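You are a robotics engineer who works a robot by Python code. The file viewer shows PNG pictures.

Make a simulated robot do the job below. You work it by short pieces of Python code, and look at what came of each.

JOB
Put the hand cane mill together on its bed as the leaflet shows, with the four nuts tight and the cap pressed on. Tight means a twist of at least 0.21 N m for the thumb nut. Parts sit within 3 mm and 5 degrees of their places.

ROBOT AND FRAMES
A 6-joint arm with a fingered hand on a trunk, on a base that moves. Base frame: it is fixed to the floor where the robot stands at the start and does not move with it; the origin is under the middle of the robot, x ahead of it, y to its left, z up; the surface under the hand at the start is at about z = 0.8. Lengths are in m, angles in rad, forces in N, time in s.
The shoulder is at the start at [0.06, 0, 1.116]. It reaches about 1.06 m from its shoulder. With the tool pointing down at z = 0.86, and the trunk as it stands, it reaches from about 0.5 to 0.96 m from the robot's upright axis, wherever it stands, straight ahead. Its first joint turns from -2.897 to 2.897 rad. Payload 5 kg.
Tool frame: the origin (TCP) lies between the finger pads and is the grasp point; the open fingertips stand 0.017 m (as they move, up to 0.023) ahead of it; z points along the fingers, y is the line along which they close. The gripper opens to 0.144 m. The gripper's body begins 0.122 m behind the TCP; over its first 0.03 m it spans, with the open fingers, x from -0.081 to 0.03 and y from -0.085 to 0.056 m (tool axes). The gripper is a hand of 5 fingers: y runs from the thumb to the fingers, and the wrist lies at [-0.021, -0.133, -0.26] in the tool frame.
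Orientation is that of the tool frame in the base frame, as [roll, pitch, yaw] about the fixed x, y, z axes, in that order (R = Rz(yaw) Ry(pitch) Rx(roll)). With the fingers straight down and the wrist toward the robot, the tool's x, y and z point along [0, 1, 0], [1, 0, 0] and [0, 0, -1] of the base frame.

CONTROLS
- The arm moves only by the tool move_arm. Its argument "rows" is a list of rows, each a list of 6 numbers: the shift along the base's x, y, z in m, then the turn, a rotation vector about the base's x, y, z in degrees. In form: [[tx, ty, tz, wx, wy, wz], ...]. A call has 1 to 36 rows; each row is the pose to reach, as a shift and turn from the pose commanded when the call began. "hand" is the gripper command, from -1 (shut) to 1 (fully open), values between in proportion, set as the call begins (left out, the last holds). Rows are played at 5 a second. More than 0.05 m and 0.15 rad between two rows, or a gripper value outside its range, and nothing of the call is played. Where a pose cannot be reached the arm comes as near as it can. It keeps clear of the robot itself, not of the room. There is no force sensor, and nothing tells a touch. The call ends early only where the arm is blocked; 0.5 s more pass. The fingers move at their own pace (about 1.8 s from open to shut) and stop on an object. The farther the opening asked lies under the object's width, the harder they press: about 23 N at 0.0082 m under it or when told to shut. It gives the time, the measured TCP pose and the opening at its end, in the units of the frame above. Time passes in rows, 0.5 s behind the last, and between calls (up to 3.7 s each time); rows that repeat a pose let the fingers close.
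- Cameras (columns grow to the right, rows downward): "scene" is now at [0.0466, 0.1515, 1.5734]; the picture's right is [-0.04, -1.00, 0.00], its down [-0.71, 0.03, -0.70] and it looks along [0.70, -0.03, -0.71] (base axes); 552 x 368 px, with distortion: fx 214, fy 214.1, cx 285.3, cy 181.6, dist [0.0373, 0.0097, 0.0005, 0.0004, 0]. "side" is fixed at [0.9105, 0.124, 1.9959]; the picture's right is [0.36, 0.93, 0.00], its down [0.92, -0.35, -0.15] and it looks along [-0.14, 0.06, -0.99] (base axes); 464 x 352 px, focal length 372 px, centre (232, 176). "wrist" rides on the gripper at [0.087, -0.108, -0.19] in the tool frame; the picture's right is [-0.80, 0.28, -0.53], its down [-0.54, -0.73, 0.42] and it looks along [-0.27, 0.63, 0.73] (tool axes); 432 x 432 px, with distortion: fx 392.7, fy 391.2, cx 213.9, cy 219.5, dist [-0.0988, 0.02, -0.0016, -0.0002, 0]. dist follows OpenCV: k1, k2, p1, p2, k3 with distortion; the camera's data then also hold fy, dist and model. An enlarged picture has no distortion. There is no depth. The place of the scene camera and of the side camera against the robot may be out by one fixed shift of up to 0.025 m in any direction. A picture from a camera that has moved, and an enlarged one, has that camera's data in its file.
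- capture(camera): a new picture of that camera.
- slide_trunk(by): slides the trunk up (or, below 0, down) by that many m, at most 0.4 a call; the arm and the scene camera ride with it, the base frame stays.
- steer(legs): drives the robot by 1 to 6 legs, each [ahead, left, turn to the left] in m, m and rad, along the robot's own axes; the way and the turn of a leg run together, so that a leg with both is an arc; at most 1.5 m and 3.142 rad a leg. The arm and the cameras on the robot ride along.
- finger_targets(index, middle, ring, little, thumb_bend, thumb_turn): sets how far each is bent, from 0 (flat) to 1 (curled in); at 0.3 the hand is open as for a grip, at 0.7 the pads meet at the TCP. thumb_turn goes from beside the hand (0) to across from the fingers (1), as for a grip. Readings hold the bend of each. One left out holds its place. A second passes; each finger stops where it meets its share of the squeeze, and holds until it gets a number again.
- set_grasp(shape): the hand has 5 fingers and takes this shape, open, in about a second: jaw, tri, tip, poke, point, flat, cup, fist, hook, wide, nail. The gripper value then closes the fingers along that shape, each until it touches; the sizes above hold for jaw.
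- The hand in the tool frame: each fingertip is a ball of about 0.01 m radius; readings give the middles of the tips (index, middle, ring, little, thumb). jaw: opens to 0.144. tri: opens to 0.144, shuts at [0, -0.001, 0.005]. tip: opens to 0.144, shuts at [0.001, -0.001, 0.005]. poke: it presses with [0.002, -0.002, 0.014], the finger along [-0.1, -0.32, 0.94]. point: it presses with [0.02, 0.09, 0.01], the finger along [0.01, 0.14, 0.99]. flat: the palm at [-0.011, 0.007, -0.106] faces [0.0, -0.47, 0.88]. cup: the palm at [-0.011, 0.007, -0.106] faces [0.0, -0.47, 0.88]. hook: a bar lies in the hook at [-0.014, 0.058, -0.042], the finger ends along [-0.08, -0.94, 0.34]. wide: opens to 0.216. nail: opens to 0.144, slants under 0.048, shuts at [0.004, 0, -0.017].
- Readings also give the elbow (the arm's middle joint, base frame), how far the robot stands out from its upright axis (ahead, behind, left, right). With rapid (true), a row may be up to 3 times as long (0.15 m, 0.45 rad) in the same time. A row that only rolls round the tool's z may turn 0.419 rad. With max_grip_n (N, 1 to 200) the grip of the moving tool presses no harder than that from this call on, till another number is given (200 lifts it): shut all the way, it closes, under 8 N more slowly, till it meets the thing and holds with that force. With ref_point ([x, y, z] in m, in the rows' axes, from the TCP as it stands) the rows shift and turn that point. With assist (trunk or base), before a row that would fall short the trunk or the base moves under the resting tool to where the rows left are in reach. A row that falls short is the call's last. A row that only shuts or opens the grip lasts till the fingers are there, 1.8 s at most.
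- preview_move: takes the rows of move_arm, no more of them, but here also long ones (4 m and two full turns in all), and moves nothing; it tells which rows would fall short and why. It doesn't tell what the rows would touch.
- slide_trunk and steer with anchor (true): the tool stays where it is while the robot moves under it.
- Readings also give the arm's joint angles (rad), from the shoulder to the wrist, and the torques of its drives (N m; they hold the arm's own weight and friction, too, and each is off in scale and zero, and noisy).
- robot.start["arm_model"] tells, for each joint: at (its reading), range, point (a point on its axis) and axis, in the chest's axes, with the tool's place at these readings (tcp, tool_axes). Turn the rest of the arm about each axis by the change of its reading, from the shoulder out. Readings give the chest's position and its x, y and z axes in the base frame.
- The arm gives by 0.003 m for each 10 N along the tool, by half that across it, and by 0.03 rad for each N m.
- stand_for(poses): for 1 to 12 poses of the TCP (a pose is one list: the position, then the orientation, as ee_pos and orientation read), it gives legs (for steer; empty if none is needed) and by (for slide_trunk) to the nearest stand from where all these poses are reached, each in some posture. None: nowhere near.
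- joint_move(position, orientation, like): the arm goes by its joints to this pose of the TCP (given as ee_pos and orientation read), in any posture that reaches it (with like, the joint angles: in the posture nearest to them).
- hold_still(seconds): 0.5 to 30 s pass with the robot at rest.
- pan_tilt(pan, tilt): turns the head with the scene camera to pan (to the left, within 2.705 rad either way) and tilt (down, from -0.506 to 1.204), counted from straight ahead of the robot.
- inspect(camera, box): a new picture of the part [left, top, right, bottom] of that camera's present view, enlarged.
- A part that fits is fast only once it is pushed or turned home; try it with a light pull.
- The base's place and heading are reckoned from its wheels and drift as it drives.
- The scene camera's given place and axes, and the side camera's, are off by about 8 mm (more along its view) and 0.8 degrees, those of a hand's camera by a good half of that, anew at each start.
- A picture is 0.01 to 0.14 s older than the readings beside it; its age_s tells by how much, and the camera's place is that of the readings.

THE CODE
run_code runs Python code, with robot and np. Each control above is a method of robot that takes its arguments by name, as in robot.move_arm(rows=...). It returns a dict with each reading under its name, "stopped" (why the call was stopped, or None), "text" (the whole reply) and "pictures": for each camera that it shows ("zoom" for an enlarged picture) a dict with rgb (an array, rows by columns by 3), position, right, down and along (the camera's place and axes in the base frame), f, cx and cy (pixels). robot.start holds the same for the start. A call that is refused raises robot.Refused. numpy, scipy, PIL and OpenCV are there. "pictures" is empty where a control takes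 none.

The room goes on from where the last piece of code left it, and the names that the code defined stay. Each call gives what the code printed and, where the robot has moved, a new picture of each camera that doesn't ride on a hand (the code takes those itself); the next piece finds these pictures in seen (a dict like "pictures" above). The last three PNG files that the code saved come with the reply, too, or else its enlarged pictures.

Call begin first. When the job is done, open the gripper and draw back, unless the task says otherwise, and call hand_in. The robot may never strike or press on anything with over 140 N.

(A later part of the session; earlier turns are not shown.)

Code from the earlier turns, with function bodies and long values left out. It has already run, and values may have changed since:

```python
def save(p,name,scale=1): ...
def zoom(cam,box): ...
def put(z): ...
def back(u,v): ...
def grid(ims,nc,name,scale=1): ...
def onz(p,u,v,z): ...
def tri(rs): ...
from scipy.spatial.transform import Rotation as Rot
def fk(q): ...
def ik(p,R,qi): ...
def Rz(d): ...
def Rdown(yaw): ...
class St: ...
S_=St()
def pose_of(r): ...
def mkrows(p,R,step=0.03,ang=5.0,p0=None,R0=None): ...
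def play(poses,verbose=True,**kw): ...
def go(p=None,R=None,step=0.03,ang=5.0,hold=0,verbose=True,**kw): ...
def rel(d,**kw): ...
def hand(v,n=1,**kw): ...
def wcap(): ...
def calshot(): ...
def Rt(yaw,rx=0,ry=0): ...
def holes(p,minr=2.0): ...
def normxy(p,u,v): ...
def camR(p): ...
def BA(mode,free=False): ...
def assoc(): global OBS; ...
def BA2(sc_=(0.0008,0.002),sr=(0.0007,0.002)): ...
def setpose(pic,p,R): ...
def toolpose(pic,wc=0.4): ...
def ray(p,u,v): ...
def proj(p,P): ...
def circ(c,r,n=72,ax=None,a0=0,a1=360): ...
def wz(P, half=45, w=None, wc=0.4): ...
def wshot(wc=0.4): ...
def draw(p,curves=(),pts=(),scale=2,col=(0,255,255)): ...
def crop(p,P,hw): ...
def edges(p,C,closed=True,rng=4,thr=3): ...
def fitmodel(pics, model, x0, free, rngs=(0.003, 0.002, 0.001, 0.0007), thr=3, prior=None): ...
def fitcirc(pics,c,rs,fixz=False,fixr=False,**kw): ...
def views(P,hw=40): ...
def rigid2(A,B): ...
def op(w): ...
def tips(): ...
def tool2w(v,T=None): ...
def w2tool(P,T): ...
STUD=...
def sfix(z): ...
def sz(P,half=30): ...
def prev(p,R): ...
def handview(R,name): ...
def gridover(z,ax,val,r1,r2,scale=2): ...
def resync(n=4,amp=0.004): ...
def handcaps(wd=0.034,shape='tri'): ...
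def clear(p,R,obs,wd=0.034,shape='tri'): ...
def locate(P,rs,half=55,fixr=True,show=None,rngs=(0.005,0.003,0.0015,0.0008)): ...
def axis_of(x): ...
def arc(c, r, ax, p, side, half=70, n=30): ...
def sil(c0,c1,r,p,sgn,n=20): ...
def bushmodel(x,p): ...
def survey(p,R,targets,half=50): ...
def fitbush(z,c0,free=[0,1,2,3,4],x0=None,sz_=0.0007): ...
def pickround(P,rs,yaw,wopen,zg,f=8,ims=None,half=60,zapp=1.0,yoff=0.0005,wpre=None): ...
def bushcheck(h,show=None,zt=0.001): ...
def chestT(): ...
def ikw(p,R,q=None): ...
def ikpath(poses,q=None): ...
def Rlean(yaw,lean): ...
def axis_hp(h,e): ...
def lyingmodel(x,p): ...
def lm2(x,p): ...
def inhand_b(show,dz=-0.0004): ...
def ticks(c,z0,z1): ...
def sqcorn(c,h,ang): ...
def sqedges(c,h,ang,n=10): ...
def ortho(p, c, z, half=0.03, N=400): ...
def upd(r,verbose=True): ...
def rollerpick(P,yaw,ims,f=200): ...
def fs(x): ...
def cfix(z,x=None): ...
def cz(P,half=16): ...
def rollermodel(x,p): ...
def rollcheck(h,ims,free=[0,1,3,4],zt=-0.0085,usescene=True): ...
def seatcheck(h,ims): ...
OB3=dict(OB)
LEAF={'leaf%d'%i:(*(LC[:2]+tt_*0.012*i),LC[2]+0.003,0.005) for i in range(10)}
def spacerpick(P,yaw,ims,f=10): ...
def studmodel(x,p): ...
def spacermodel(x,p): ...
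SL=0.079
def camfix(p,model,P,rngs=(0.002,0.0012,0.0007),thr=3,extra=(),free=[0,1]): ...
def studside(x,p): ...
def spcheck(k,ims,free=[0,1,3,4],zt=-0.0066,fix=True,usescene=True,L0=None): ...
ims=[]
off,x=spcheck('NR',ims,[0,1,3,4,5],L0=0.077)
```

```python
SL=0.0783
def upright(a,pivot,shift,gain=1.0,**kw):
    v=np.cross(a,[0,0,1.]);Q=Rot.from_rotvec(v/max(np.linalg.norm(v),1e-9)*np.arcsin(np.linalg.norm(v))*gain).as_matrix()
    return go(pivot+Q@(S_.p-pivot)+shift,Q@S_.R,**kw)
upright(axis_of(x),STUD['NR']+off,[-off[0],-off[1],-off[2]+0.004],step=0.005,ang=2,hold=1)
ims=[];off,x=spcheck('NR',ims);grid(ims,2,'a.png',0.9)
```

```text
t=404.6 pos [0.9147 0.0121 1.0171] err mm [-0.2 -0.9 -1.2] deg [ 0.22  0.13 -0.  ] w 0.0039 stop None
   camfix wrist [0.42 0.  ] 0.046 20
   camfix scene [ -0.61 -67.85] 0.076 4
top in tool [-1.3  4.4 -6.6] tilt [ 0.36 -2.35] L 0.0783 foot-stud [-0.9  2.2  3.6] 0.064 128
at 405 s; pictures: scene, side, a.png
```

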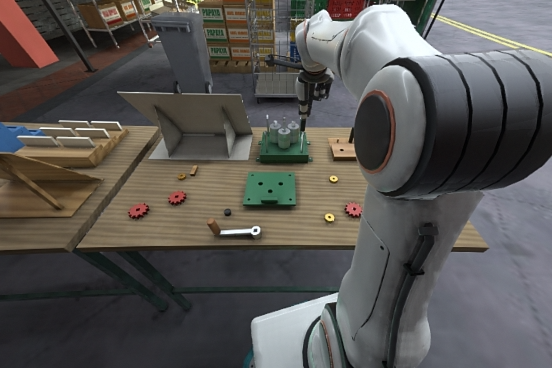

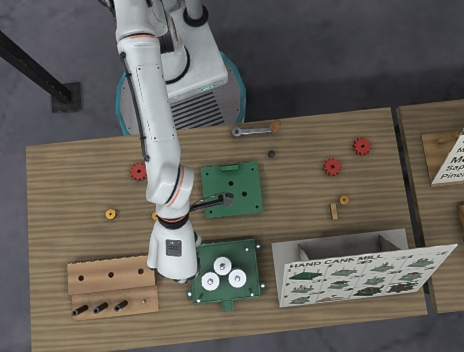

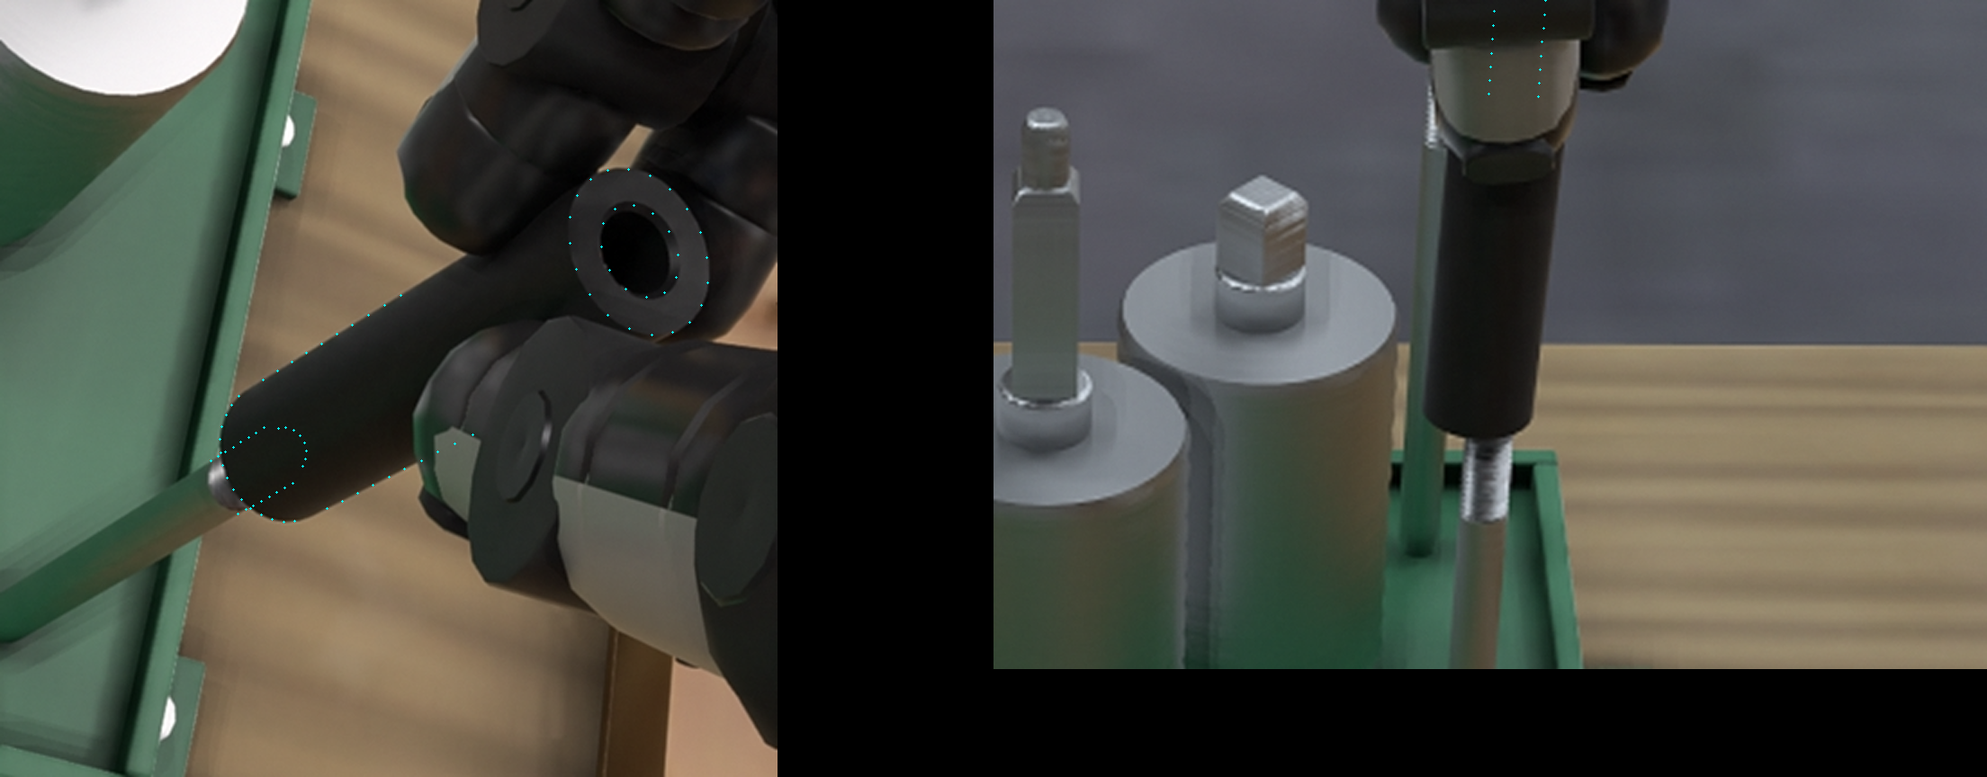

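```python
def spcheck(k,ims,free=[0,1,3,4],zt=-0.0066,usescene=True,x0=None):
    w=wshot();z=wz(tool2w([0,0,0.042]),66,w);c=cz(STUD[k]+[0,0,0.015],14);c['cam']='scene'
    z=camfix(z,studside,STUD[k],free=[0])
    if usescene: c=camfix(c,studside,STUD[k],free=[0])
    top=tool2w([0,0.003,zt],z['tool'])
    x,e,n=fitmodel([z],spacermodel,np.r_[top,0.0,0,SL],[0,1,3,4],rngs=(0.005,0.003,0.002,0.001),thr=2)
    if usescene: x,e,n=fitmodel([z,c],spacermodel,x,free,rngs=(0.002,0.001,0.0007),thr=2)
    a=axis_of(x);foot=x[:3]-a*x[5]
    print('top in tool',np.round(w2tool(x[:3],z['tool'])*1e3,1),'tilt',np.round(np.degrees(x[3:5]),2),'foot-stud',np.round((foot-STUD[k])*1e3,1),round(e,3),n)
    for q in (z,c): ims.append(draw(q,[C[::2] for C,_ in spacermodel(x,q)+studmodel(STUD[k],q)],scale=2))
    return foot-STUD[k],x
ims=[];off,x=spcheck('NR',[])
upright(axis_of(x),STUD['NR']+off,[-off[0],-off[1],-off[2]+0.0025],step=0.005,ang=2,hold=1)
off,x=spcheck('NR',ims);print(tips());grid(ims,2,'a.png',0.9)
```

```text
camfix wrist [0.44 0.  ] 0.01 20
   camfix scene [-0.33  0.  ] 0.047 27
top in tool [-1.2  4.4 -6.6] tilt [ 0.35 -2.42] foot-stud [-0.9  2.3  3.6] 0.099 180
t=405.3 pos [0.9168 0.0146 1.0174] err mm [1.5 0.8 0.2] deg [ 0.06  0.1  -0.07] w 0.0044 stop None
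   camfix wrist [-0.03  0.  ] 0.058 24
   camfix scene [-0.23  0.  ] 0.114 28
top in tool [-1.2  4.4 -6.5] tilt [0.1  0.15] foot-stud [0.1 0.6 3.5] 0.127 189
[[ 0.0117  0.0114  0.0053]
 [-0.0129  0.0136  0.007 ]
 [-0.001  -0.0152  0.0044]]
at 405 s; pictures: scene, side, a.png
```

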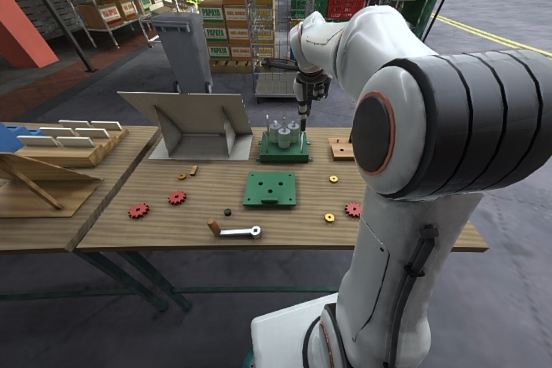

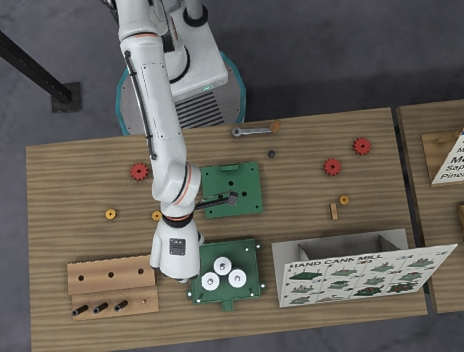

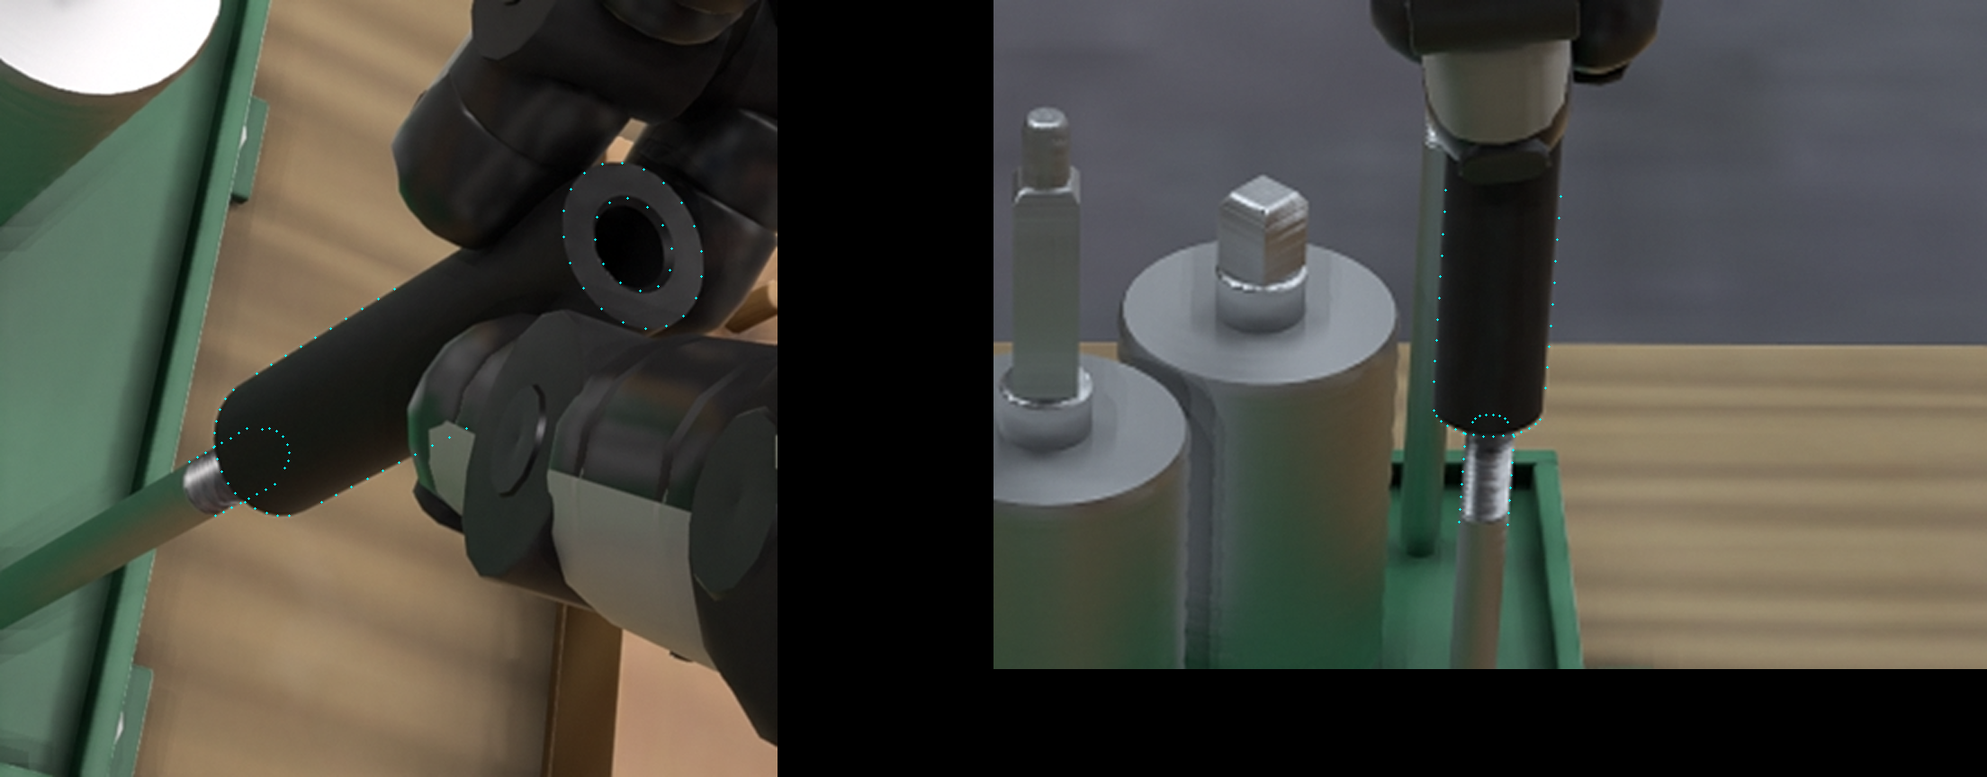

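```python
ims=[]
rel([0,-0.0004,-0.012],step=0.002,hold=1)
def sp_inhand(ims):
    w=wshot();z=wz(tool2w([0,0,0.042]),66,w);top=tool2w([0,0.003,-0.0066],z['tool'])
    x,e,n=fitmodel([z],spacermodel,np.r_[top,0.0,0,SL],[0,1,3,4],rngs=(0.005,0.003,0.002,0.001),thr=2)
    t=w2tool(x[:3],z['tool']);print('top in tool',np.round(t*1e3,1),'tilt',np.round(np.degrees(x[3:5]),2),round(e,3))
    ims.append(draw(z,[C[::2] for C,_ in spacermodel(x,z)],scale=1));return t,x
t,x=sp_inhand(ims)
assert np.linalg.norm(t[:2]-[-0.0012,0.0044])<0.0015
rel([0,0,-0.03],step=0.005,hold=1)
t,x=sp_inhand(ims)
assert np.linalg.norm(t[:2]-[-0.0012,0.0044])<0.002
go(np.r_[S_.p[:2],0.915],step=0.006,hold=1)
t,x=sp_inhand(ims)
hand(op(0.028),n=2)
rel([0,0,0.06],step=0.012,hold=1)
ims.append(cz(STUD['NR']-[0,0,0.05],20))
grid(ims,2,'a.png',1.3)
```

```text
t=407.0 pos [0.9154 0.0123 1.0048] err mm [ 0.1 -1.1 -0.4] deg [ 0.21  0.16 -0.08] w 0.0053 stop None
top in tool [-1.   4.3 -6.5] tilt [-0.1   0.95] 0.067
t=408.9 pos [0.9152 0.0123 0.9742] err mm [-0.1 -1.1 -1. ] deg [ 0.21  0.16 -0.08] w 0.0052 stop None
top in tool [-0.9  4.2 -6.5] tilt [-0.11  1.01] 0.05
t=411.4 pos [0.9159 0.0128 0.9151] err mm [ 0.6 -0.6  0.1] deg [ 0.21  0.16 -0.08] w 0.0059 stop None
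top in tool [-1.5  4.9 -6.4] tilt [ 0.96 -1.21] 0.136
t=413.1 pos [0.915  0.0127 0.9143] err mm [-0.3 -0.7 -0.7] deg [ 0.21  0.16 -0.08] w 0.0301 stop None
t=414.9 pos [0.9165 0.013  0.9743] err mm [ 1.2 -0.4 -0.7] deg [ 0.21  0.16 -0.08] w 0.0302 stop None
at 415 s; pictures: scene, side, a.png
```

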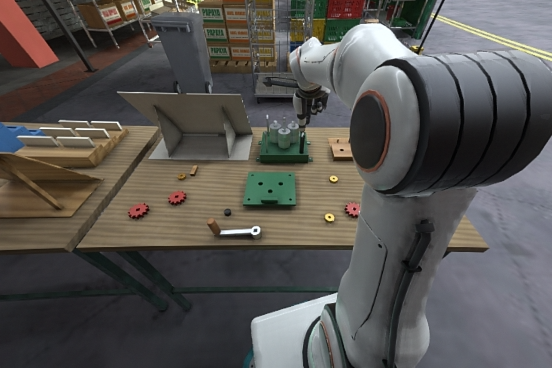

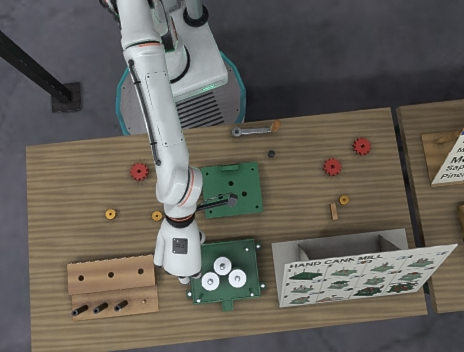

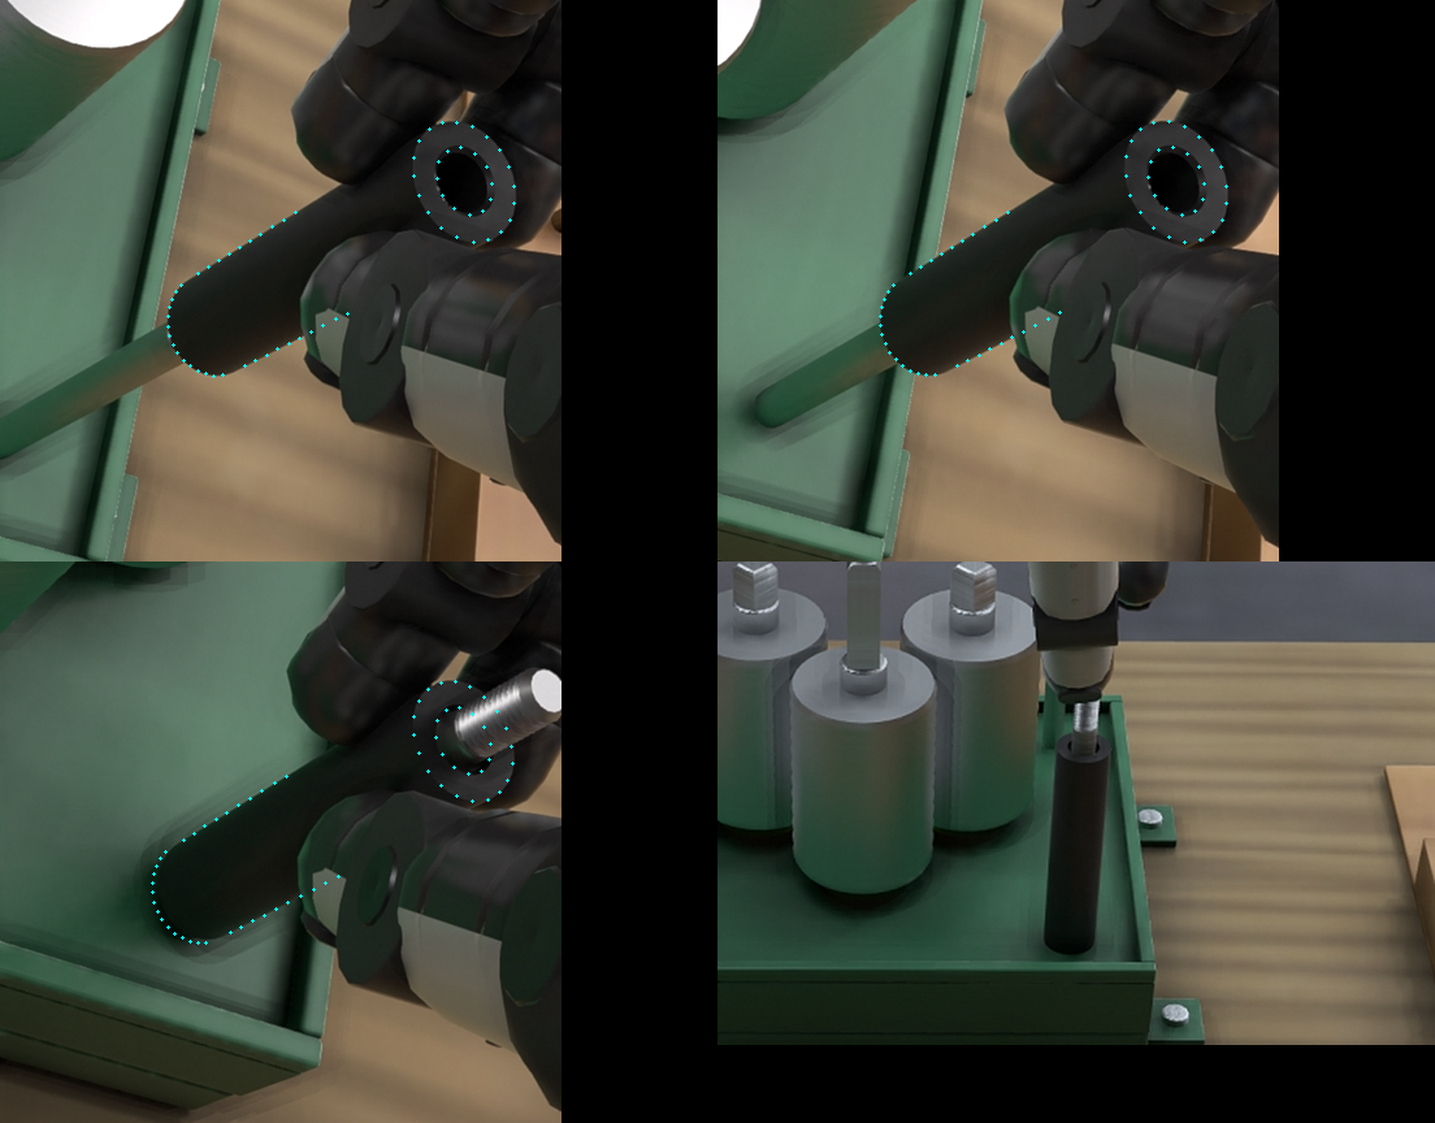

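```python
def spaceralign(k,yaw,ims,via=None,usescene=True):
    rel([0,0,0.05],step=0.01,verbose=False)
    path=[((S_.p[0]*0.5+0.45,S_.p[1]*0.8,1.03),S_.R)]+(via or [])+[(np.r_[STUD[k][:2],1.03],Rdown(yaw))]
    qs=ikpath(path);assert min(q[3] for q in qs)>0.55
    for p,R in path: go(p,R,verbose=False)
    go(np.r_[STUD[k][:2],1.024],hold=1)
    for it in range(4):
        ii=[];off,x=spcheck(k,ii,usescene=usescene)
        if it>0 and np.linalg.norm(off[:2])<0.0008 and np.abs(x[3:5]).max()<0.02: break
        assert np.linalg.norm(off[:2])<0.012
        upright(axis_of(x),STUD[k]+off,[-off[0]*0.9,-off[1]*0.9,-off[2]+0.003],step=0.005,ang=2,hold=1,verbose=False)
    ims+=ii;return off,x
def spacerdown(k,off,zrel,ims):
    t0,x=sp_inhand([])
    rel([-off[0]*0.6,-off[1]*0.6,-0.012],step=0.002,hold=1)
    t,x=sp_inhand(ims);assert np.linalg.norm(t[:2]-t0[:2])<0.0015 and np.abs(x[3:5]).max()<0.05
    rel([0,0,-0.03],step=0.005,hold=1,verbose=False)
    t,x=sp_inhand([]);assert np.linalg.norm(t[:2]-t0[:2])<0.002
    go(np.r_[S_.p[:2],zrel],step=0.006,hold=1)
    ims.append(wz(tool2w([0,0,0.042]),66))
    hand(op(0.026),n=2,verbose=False)
    rel([0,0,0.05],step=0.012,verbose=False)
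    go(np.r_[S_.p[:2],1.015],hold=1)
    ims.append(cz(STUD[k]-[0,0,0.05],20))
go((0.93,-0.08,1.0),Rdown(-25),verbose=False)
ims=[];spacerpick([0.9792,-0.2516,0.8818],-28,[],f=6)
off,x=spaceralign('FR',12,ims);grid(ims,2,'a.png',0.9)
```

```text
[-0.0003  0.0007  0.      0.009   0.005 ] 0.07297317939622906 138
t=421.0 pos [ 0.9785 -0.251   0.8757] err mm [ 0.4 -0.3 -0.1] deg [ 0.26 -0.24 -0.18] w 0.0418 stop None
[-0.     -0.0004  0.      0.009   0.005 ] 0.09231031892529556 135 [-0.0003  0.0011 -0.0061]
t=424.1 pos [ 0.9787 -0.2505  0.8756] err mm [ 0.6  0.2 -0.2] deg [ 0.26 -0.24 -0.18] w 0.0077 stop None
[[ 0.0122  0.013   0.0051]
 [-0.0118  0.0128  0.0062]
 [-0.0006 -0.017   0.0048]]
t=425.9 pos [ 0.9789 -0.2506  0.8999] err mm [ 0.8  0.1 -0.9] deg [ 0.26 -0.24 -0.18] w 0.0083 stop None
[[ 0.0115  0.0132  0.0049]
 [-0.0118  0.0128  0.0062]
 [-0.0006 -0.017   0.0048]]
[ 0.939  -0.2005  1.03  ] q [ 0.48  0.47  0.    1.1  -0.3   1.08 -0.28] err 0.0000 min|q6| 1.00
[ 1.0349 -0.0203  1.03  ] q [ 0.3   0.72  0.    0.72 -0.06  1.35 -0.93] err 0.0000 min|q6| 1.09
t=432.4 pos [ 1.0368 -0.0216  1.0232] err mm [ 1.9 -1.3 -0.8] deg [ 0.18  0.25 -0.01] w 0.0077 stop None
   camfix wrist [-0.03  0.  ] 0.099 32
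   camfix scene [-0.41  0.  ] 0.055 24
top in tool [-0.2  2.4 -6.6] tilt [ 0.2  -0.71] foot-stud [ 3.4  0.6 10. ] 0.063 189
   camfix wrist [-0.13  0.  ] 0.074 22
   camfix scene [-0.36  0.  ] 0.081 23
top in tool [-0.2  2.5 -6.6] tilt [-0.06 -0.06] foot-stud [-0.7  0.5  2.5] 0.068 160
   camfix wrist [-0.57  0.  ] 0.076 24
   camfix scene [-0.4  0. ] 0.066 23
top in tool [-0.1  2.5 -6.6] tilt [0.03 0.2 ] foot-stud [ 0.4 -0.7  3.2] 0.09 170
at 434 s; pictures: scene, side, a.png
```

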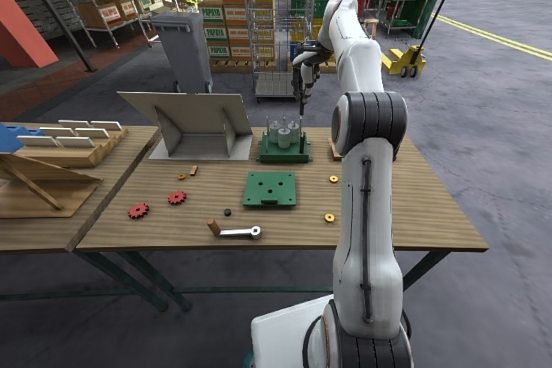

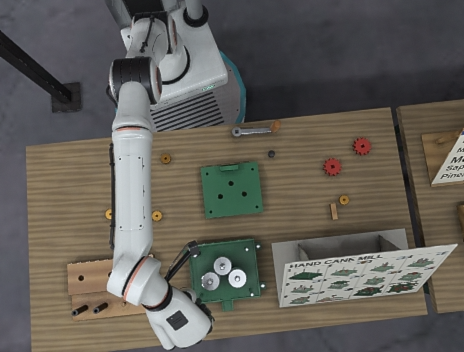

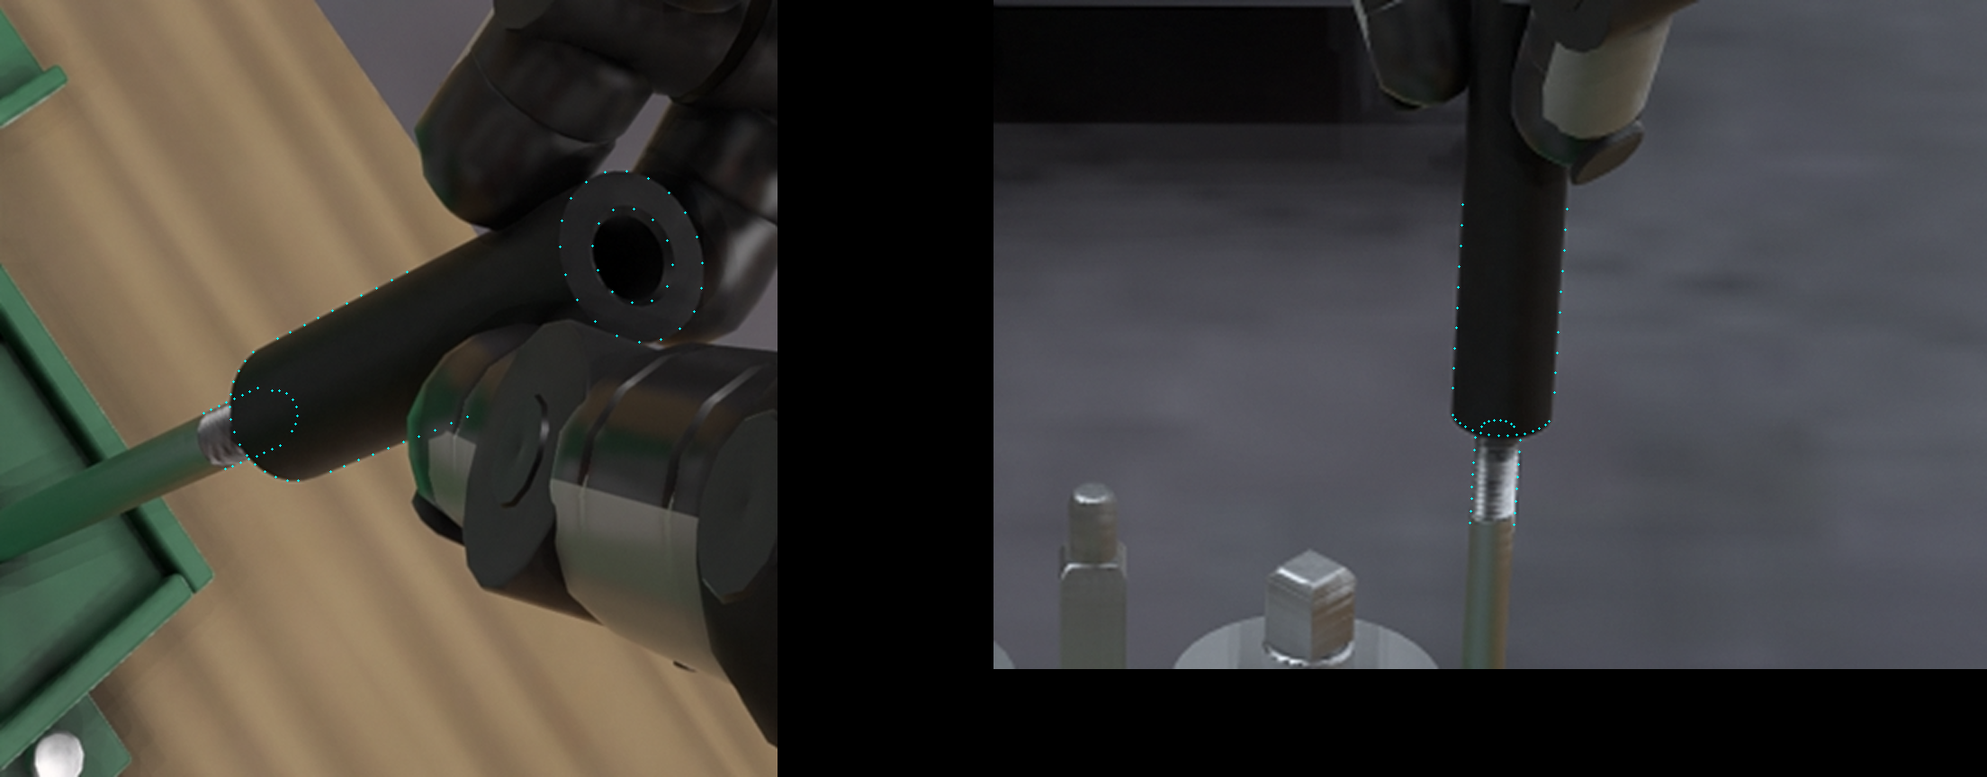

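```python
ims=[];spacerdown('FR',off,0.915,ims);grid(ims,3,'b.png',1.1)
go((0.95,-0.15,1.0),Rdown(-20),verbose=False)
ims=[];spacerpick([0.9637,-0.3097,0.8818],-35,[],f=6)
off,x=spaceralign('FL',-25,ims,via=[((1.02,-0.02,1.03),Rdown(-20))]);grid(ims,2,'a.png',0.9)
```

```text
top in tool [-0.2  2.4 -6.6] tilt [0.01 0.2 ] 0.067
t=435.4 pos [ 1.0333 -0.02    1.0051] err mm [ 1.3 -0.1 -0.4] deg [0.03 0.08 0.1 ] w 0.0077 stop None
top in tool [-0.2  2.4 -6.6] tilt [0.04 0.24] 0.055
top in tool [-0.3  2.5 -6.6] tilt [ 0.59 -0.2 ] 0.053
t=439.7 pos [ 1.0337 -0.0209  0.914 ] err mm [ 1.7 -1.  -1. ] deg [0.   0.19 0.1 ] w 0.0077 stop None
t=444.2 pos [ 1.0329 -0.021   1.0139] err mm [ 0.9 -1.1 -1.1] deg [0.03 0.08 0.1 ] w 0.024 stop None
[-0.0002  0.0002  0.      0.009   0.005 ] 0.07071262332754391 138
t=450.9 pos [ 0.9632 -0.3097  0.8757] err mm [ 0.5 -0.7 -0.1] deg [-0.07  0.01 -0.23] w 0.0364 stop None
[ 0.0004 -0.0004  0.      0.009   0.005 ] 0.07900241568655855 136 [-0.0001  0.0009 -0.0059]
t=453.5 pos [ 0.9632 -0.3097  0.8756] err mm [ 0.5 -0.7 -0.2] deg [-0.07  0.01 -0.23] w 0.0059 stop None
[[ 0.0127  0.0142  0.006 ]
 [-0.012   0.0136  0.0059]
 [ 0.0005 -0.0141  0.0043]]
t=455.4 pos [ 0.9629 -0.3092  0.8998] err mm [ 0.2 -0.2 -1. ] deg [-0.07  0.01 -0.23] w 0.0059 stop None
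[[ 0.0127  0.0142  0.006 ]
 [-0.0115  0.0142  0.005 ]
 [ 0.0005 -0.0141  0.0043]]
[ 0.9314 -0.2472  1.03  ] q [ 0.53  0.52  0.    1.03 -0.36  1.11 -0.2 ] err 0.0000 min|q6| 1.04
[ 1.02 -0.02  1.03] q [ 0.19  0.54  0.    1.   -0.42  1.13 -0.11] err 0.0000 min|q6| 1.10
[1.072 0.119 1.03 ] q [-0.05  0.75  0.    0.67 -0.7   1.37  0.14] err 0.0000 min|q6| 1.16
t=463.7 pos [1.0735 0.12   1.0237] err mm [ 1.5  1.  -0.3] deg [ 0.19  0.14 -0.03] w 0.0066 stop None
   camfix wrist [0.5 0. ] 0.049 20
   camfix scene [-0.47  0.  ] 0.104 22
top in tool [-0.2  4.2 -6.6] tilt [ 2.62 -0.71] foot-stud [ 1.1 -0.6 10.1] 0.086 152
   camfix wrist [0.52 0.  ] 0.006 16
   camfix scene [-0.57  0.  ] 0.068 24
top in tool [-0.4  4.6 -6.5] tilt [ 0.72 -1.54] foot-stud [-1.1  2.4  2.9] 0.068 171
   camfix wrist [0.05 0.  ] 0.047 24
   camfix scene [-0.54  0.  ] 0.111 21
top in tool [-0.8  4.3 -6.5] tilt [-0.52 -0.21] foot-stud [ 0.8 -0.3  2.3] 0.109 183
   camfix wrist [0.92 0.  ] 0.045 26
   camfix scene [-0.51  0.  ] 0.11 23
top in tool [-1.1  4.4 -6.5] tilt [-0.64 -0.92] foot-stud [1.1 1.4 3.8] 0.095 185
at 467 s; pictures: scene, side, b.png, a.png
```

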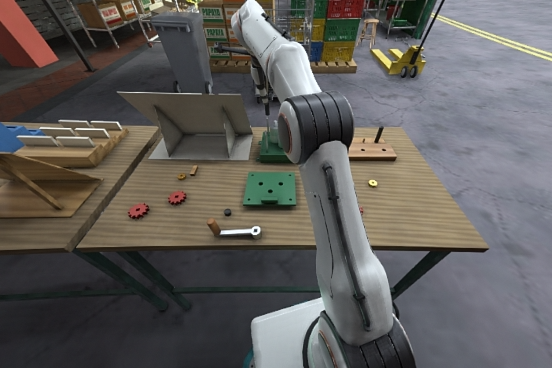

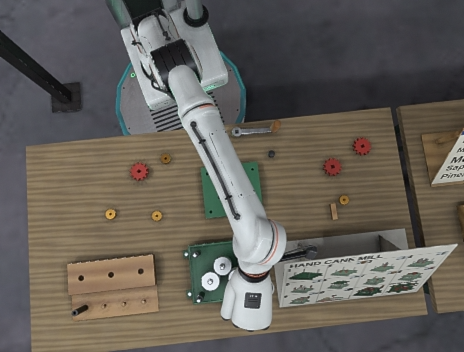

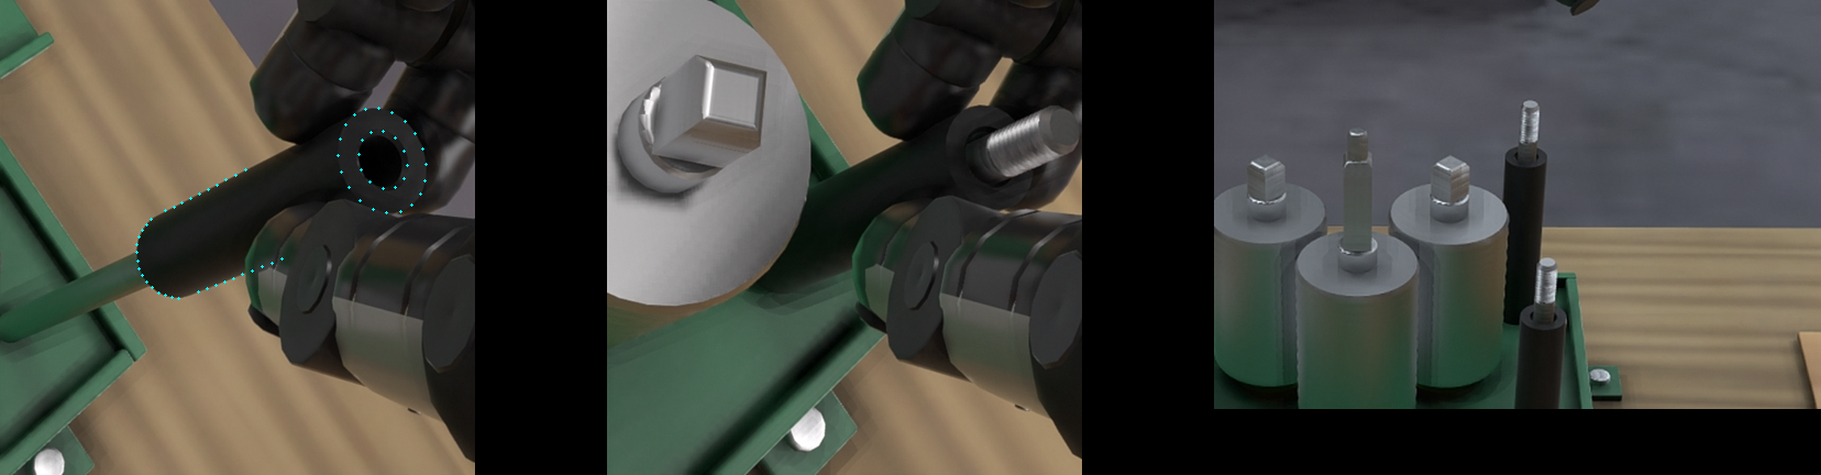

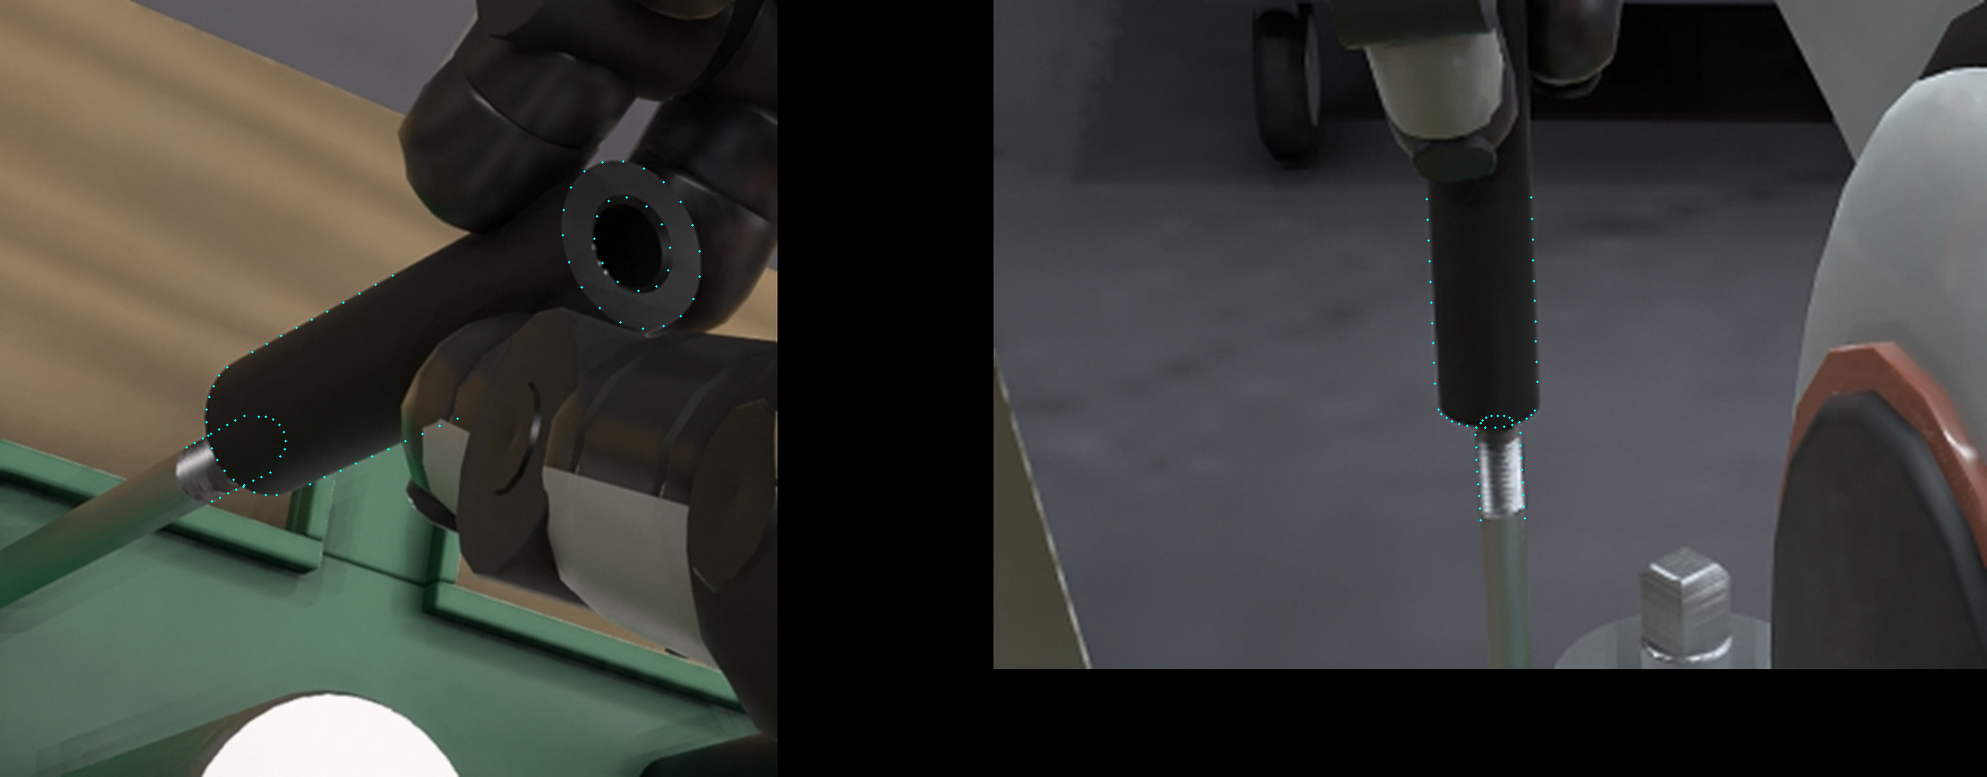

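```python
for it in range(4):
    ii=[];off,x=spcheck('FL',ii)
    if np.linalg.norm(off[:2])<0.0011: break
    rel([-off[0]*0.9,-off[1]*0.9,0],verbose=False)
assert np.linalg.norm(off[:2])<0.0011
ob={n:v for n,v in OB3.items() if n!='FL'};print(clear(np.r_[S_.p[:2],0.925],S_.R,ob,0.028),clear(np.r_[S_.p[:2],0.925],S_.R,LEAF,0.028))
ims=[];spacerdown('FL',off,0.927,ims);grid(ims,3,'b.png',1.1)
```

```text
camfix wrist [0.63 0.  ] 0.062 24
   camfix scene [-0.48  0.  ] 0.09 23
top in tool [-1.1  4.4 -6.5] tilt [ 0.07 -0.23] foot-stud [-0.5 -0.6  2.3] 0.079 189
(np.float64(0.006103497319288907), 'rL', array([ 0.   , -0.025,  0.004])) (np.float64(0.01893729106065026), 'leaf2', array([ 0.087, -0.108, -0.195]))
top in tool [-1.1  4.4 -6.5] tilt [ 0.05 -0.19] 0.061
t=468.8 pos [1.0698 0.1212 1.0038] err mm [ 2.   0.1 -1. ] deg [ 0.32  0.35 -0.01] w 0.0067 stop None
top in tool [-0.6  4.6 -6.5] tilt [0.84 0.58] 0.057
top in tool [-1.2  4.2 -6.5] tilt [0.02 0.01] 0.074
t=472.3 pos [1.068  0.1205 0.9264] err mm [ 0.2 -0.6 -0.6] deg [ 0.32  0.35 -0.01] w 0.0068 stop None
t=476.8 pos [1.0685 0.1212 1.0141] err mm [ 0.7  0.1 -0.9] deg [ 0.37  0.32 -0.06] w 0.0249 stop None
at 477 s; pictures: scene, side, b.png
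```

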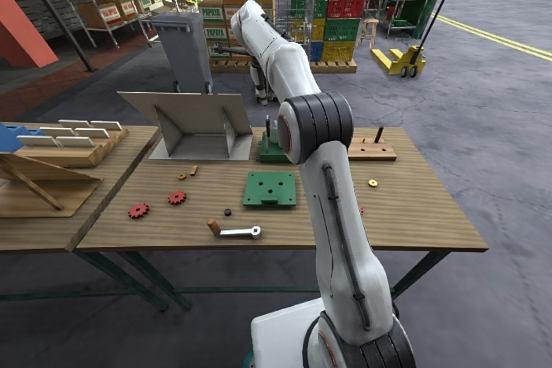

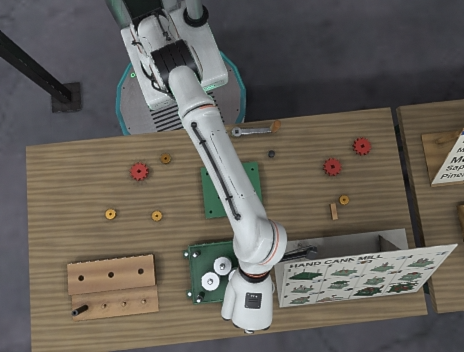

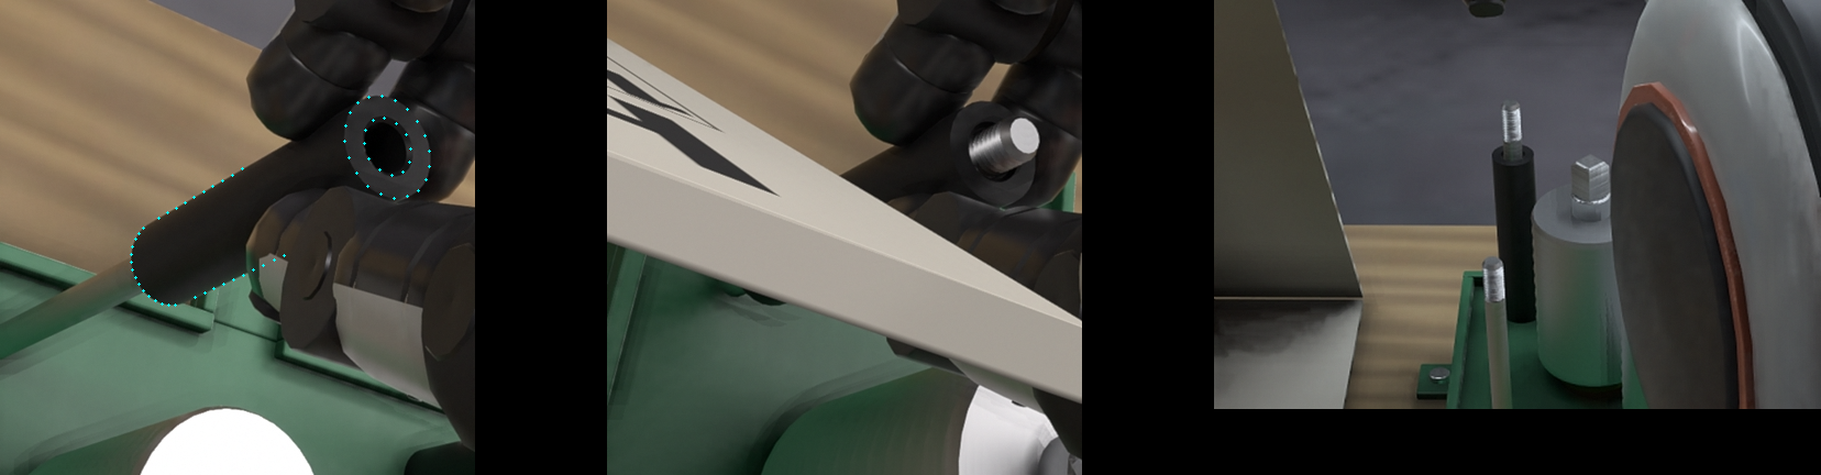

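```python
go((1.0,-0.02,1.02),Rdown(-25),verbose=False)
go((0.93,-0.25,0.99),Rdown(-40),verbose=False)
ims=[];spacerpick([0.948,-0.3677,0.8818],-45,[],f=5)
off,x=spaceralign('NL',38,ims,via=[((0.86,-0.05,1.03),Rdown(0)),((0.88,0.12,1.03),Rdown(30))]);grid(ims,2,'a.png',0.9)
```

```text
[0.0002 0.0004 0.     0.009  0.005 ] 0.054949873898897474 133
t=485.3 pos [ 0.9483 -0.3665  0.8748] err mm [ 0.9  0.3 -1. ] deg [ 0.35 -0.06 -0.14] w 0.0382 stop None
[ 0.0007 -0.0006  0.      0.009   0.005 ] 0.07476410322949376 127 [-0.0005  0.0017 -0.0063]
t=488.0 pos [ 0.9483 -0.3678  0.874 ] err mm [ 0.9 -1.  -1.8] deg [ 0.35 -0.06 -0.14] w 0.0078 stop None
[[ 0.0125  0.0129  0.0058]
 [-0.0119  0.0134  0.0055]
 [ 0.0004 -0.016   0.004 ]]
t=489.8 pos [ 0.9477 -0.3667  0.9011] err mm [0.3 0.1 0.3] deg [ 0.23 -0.1  -0.14] w 0.0074 stop None
[[ 0.0119  0.0132  0.0053]
 [-0.0119  0.0134  0.0055]
 [ 0.0009 -0.0166  0.004 ]]
[ 0.9237 -0.2934  1.03  ] q [ 0.56  0.59  0.    0.93 -0.48  1.17 -0.05] err 0.0000 min|q6| 1.11
[ 0.86 -0.05  1.03] q [ 0.41  0.12  0.    1.58  0.05  1.01 -0.81] err 0.0000 min|q6| 0.98
[0.88 0.12 1.03] q [ 0.18  0.16  0.    1.52  0.16  1.16 -1.19] err 0.0000 min|q6| 1.03
[0.9557 0.15   1.03  ] q [ 0.12  0.43  0.    1.17  0.13  1.31 -1.27] err 0.0000 min|q6| 1.20
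t=499.6 pos [0.9569 0.1507 1.0242] err mm [1.2 0.7 0.2] deg [ 0.07  0.1  -0.23] w 0.0077 stop None
   camfix wrist [-0.05  0.  ] 0.06 21
   camfix scene [-0.24  0.  ] 0.076 30
top in tool [-0.4  2.6 -6.6] tilt [ 1.37 -0.04] foot-stud [ 1.1  1.8 10. ] 0.087 180
   camfix wrist [0.92 0.  ] 0.065 18
   camfix scene [-0.23  0.  ] 0.076 30
top in tool [-0.4  2.6 -6.6] tilt [0.43 0.23] foot-stud [-0.9 -0.1  3. ] 0.093 187
   camfix wrist [-0.12  0.  ] 0.076 21
   camfix scene [-0.29  0.  ] 0.072 31
top in tool [-0.4  2.6 -6.6] tilt [-0.25 -0.1 ] foot-stud [ 0.2 -0.8  3.1] 0.092 188
   camfix wrist [-0.09  0.  ] 0.039 19
   camfix scene [-0.34  0.  ] 0.059 29
top in tool [-0.4  2.6 -6.6] tilt [-0.11 -0.12] foot-stud [-0.   1.   3.2] 0.058 181
at 502 s; pictures: scene, side, a.png
```

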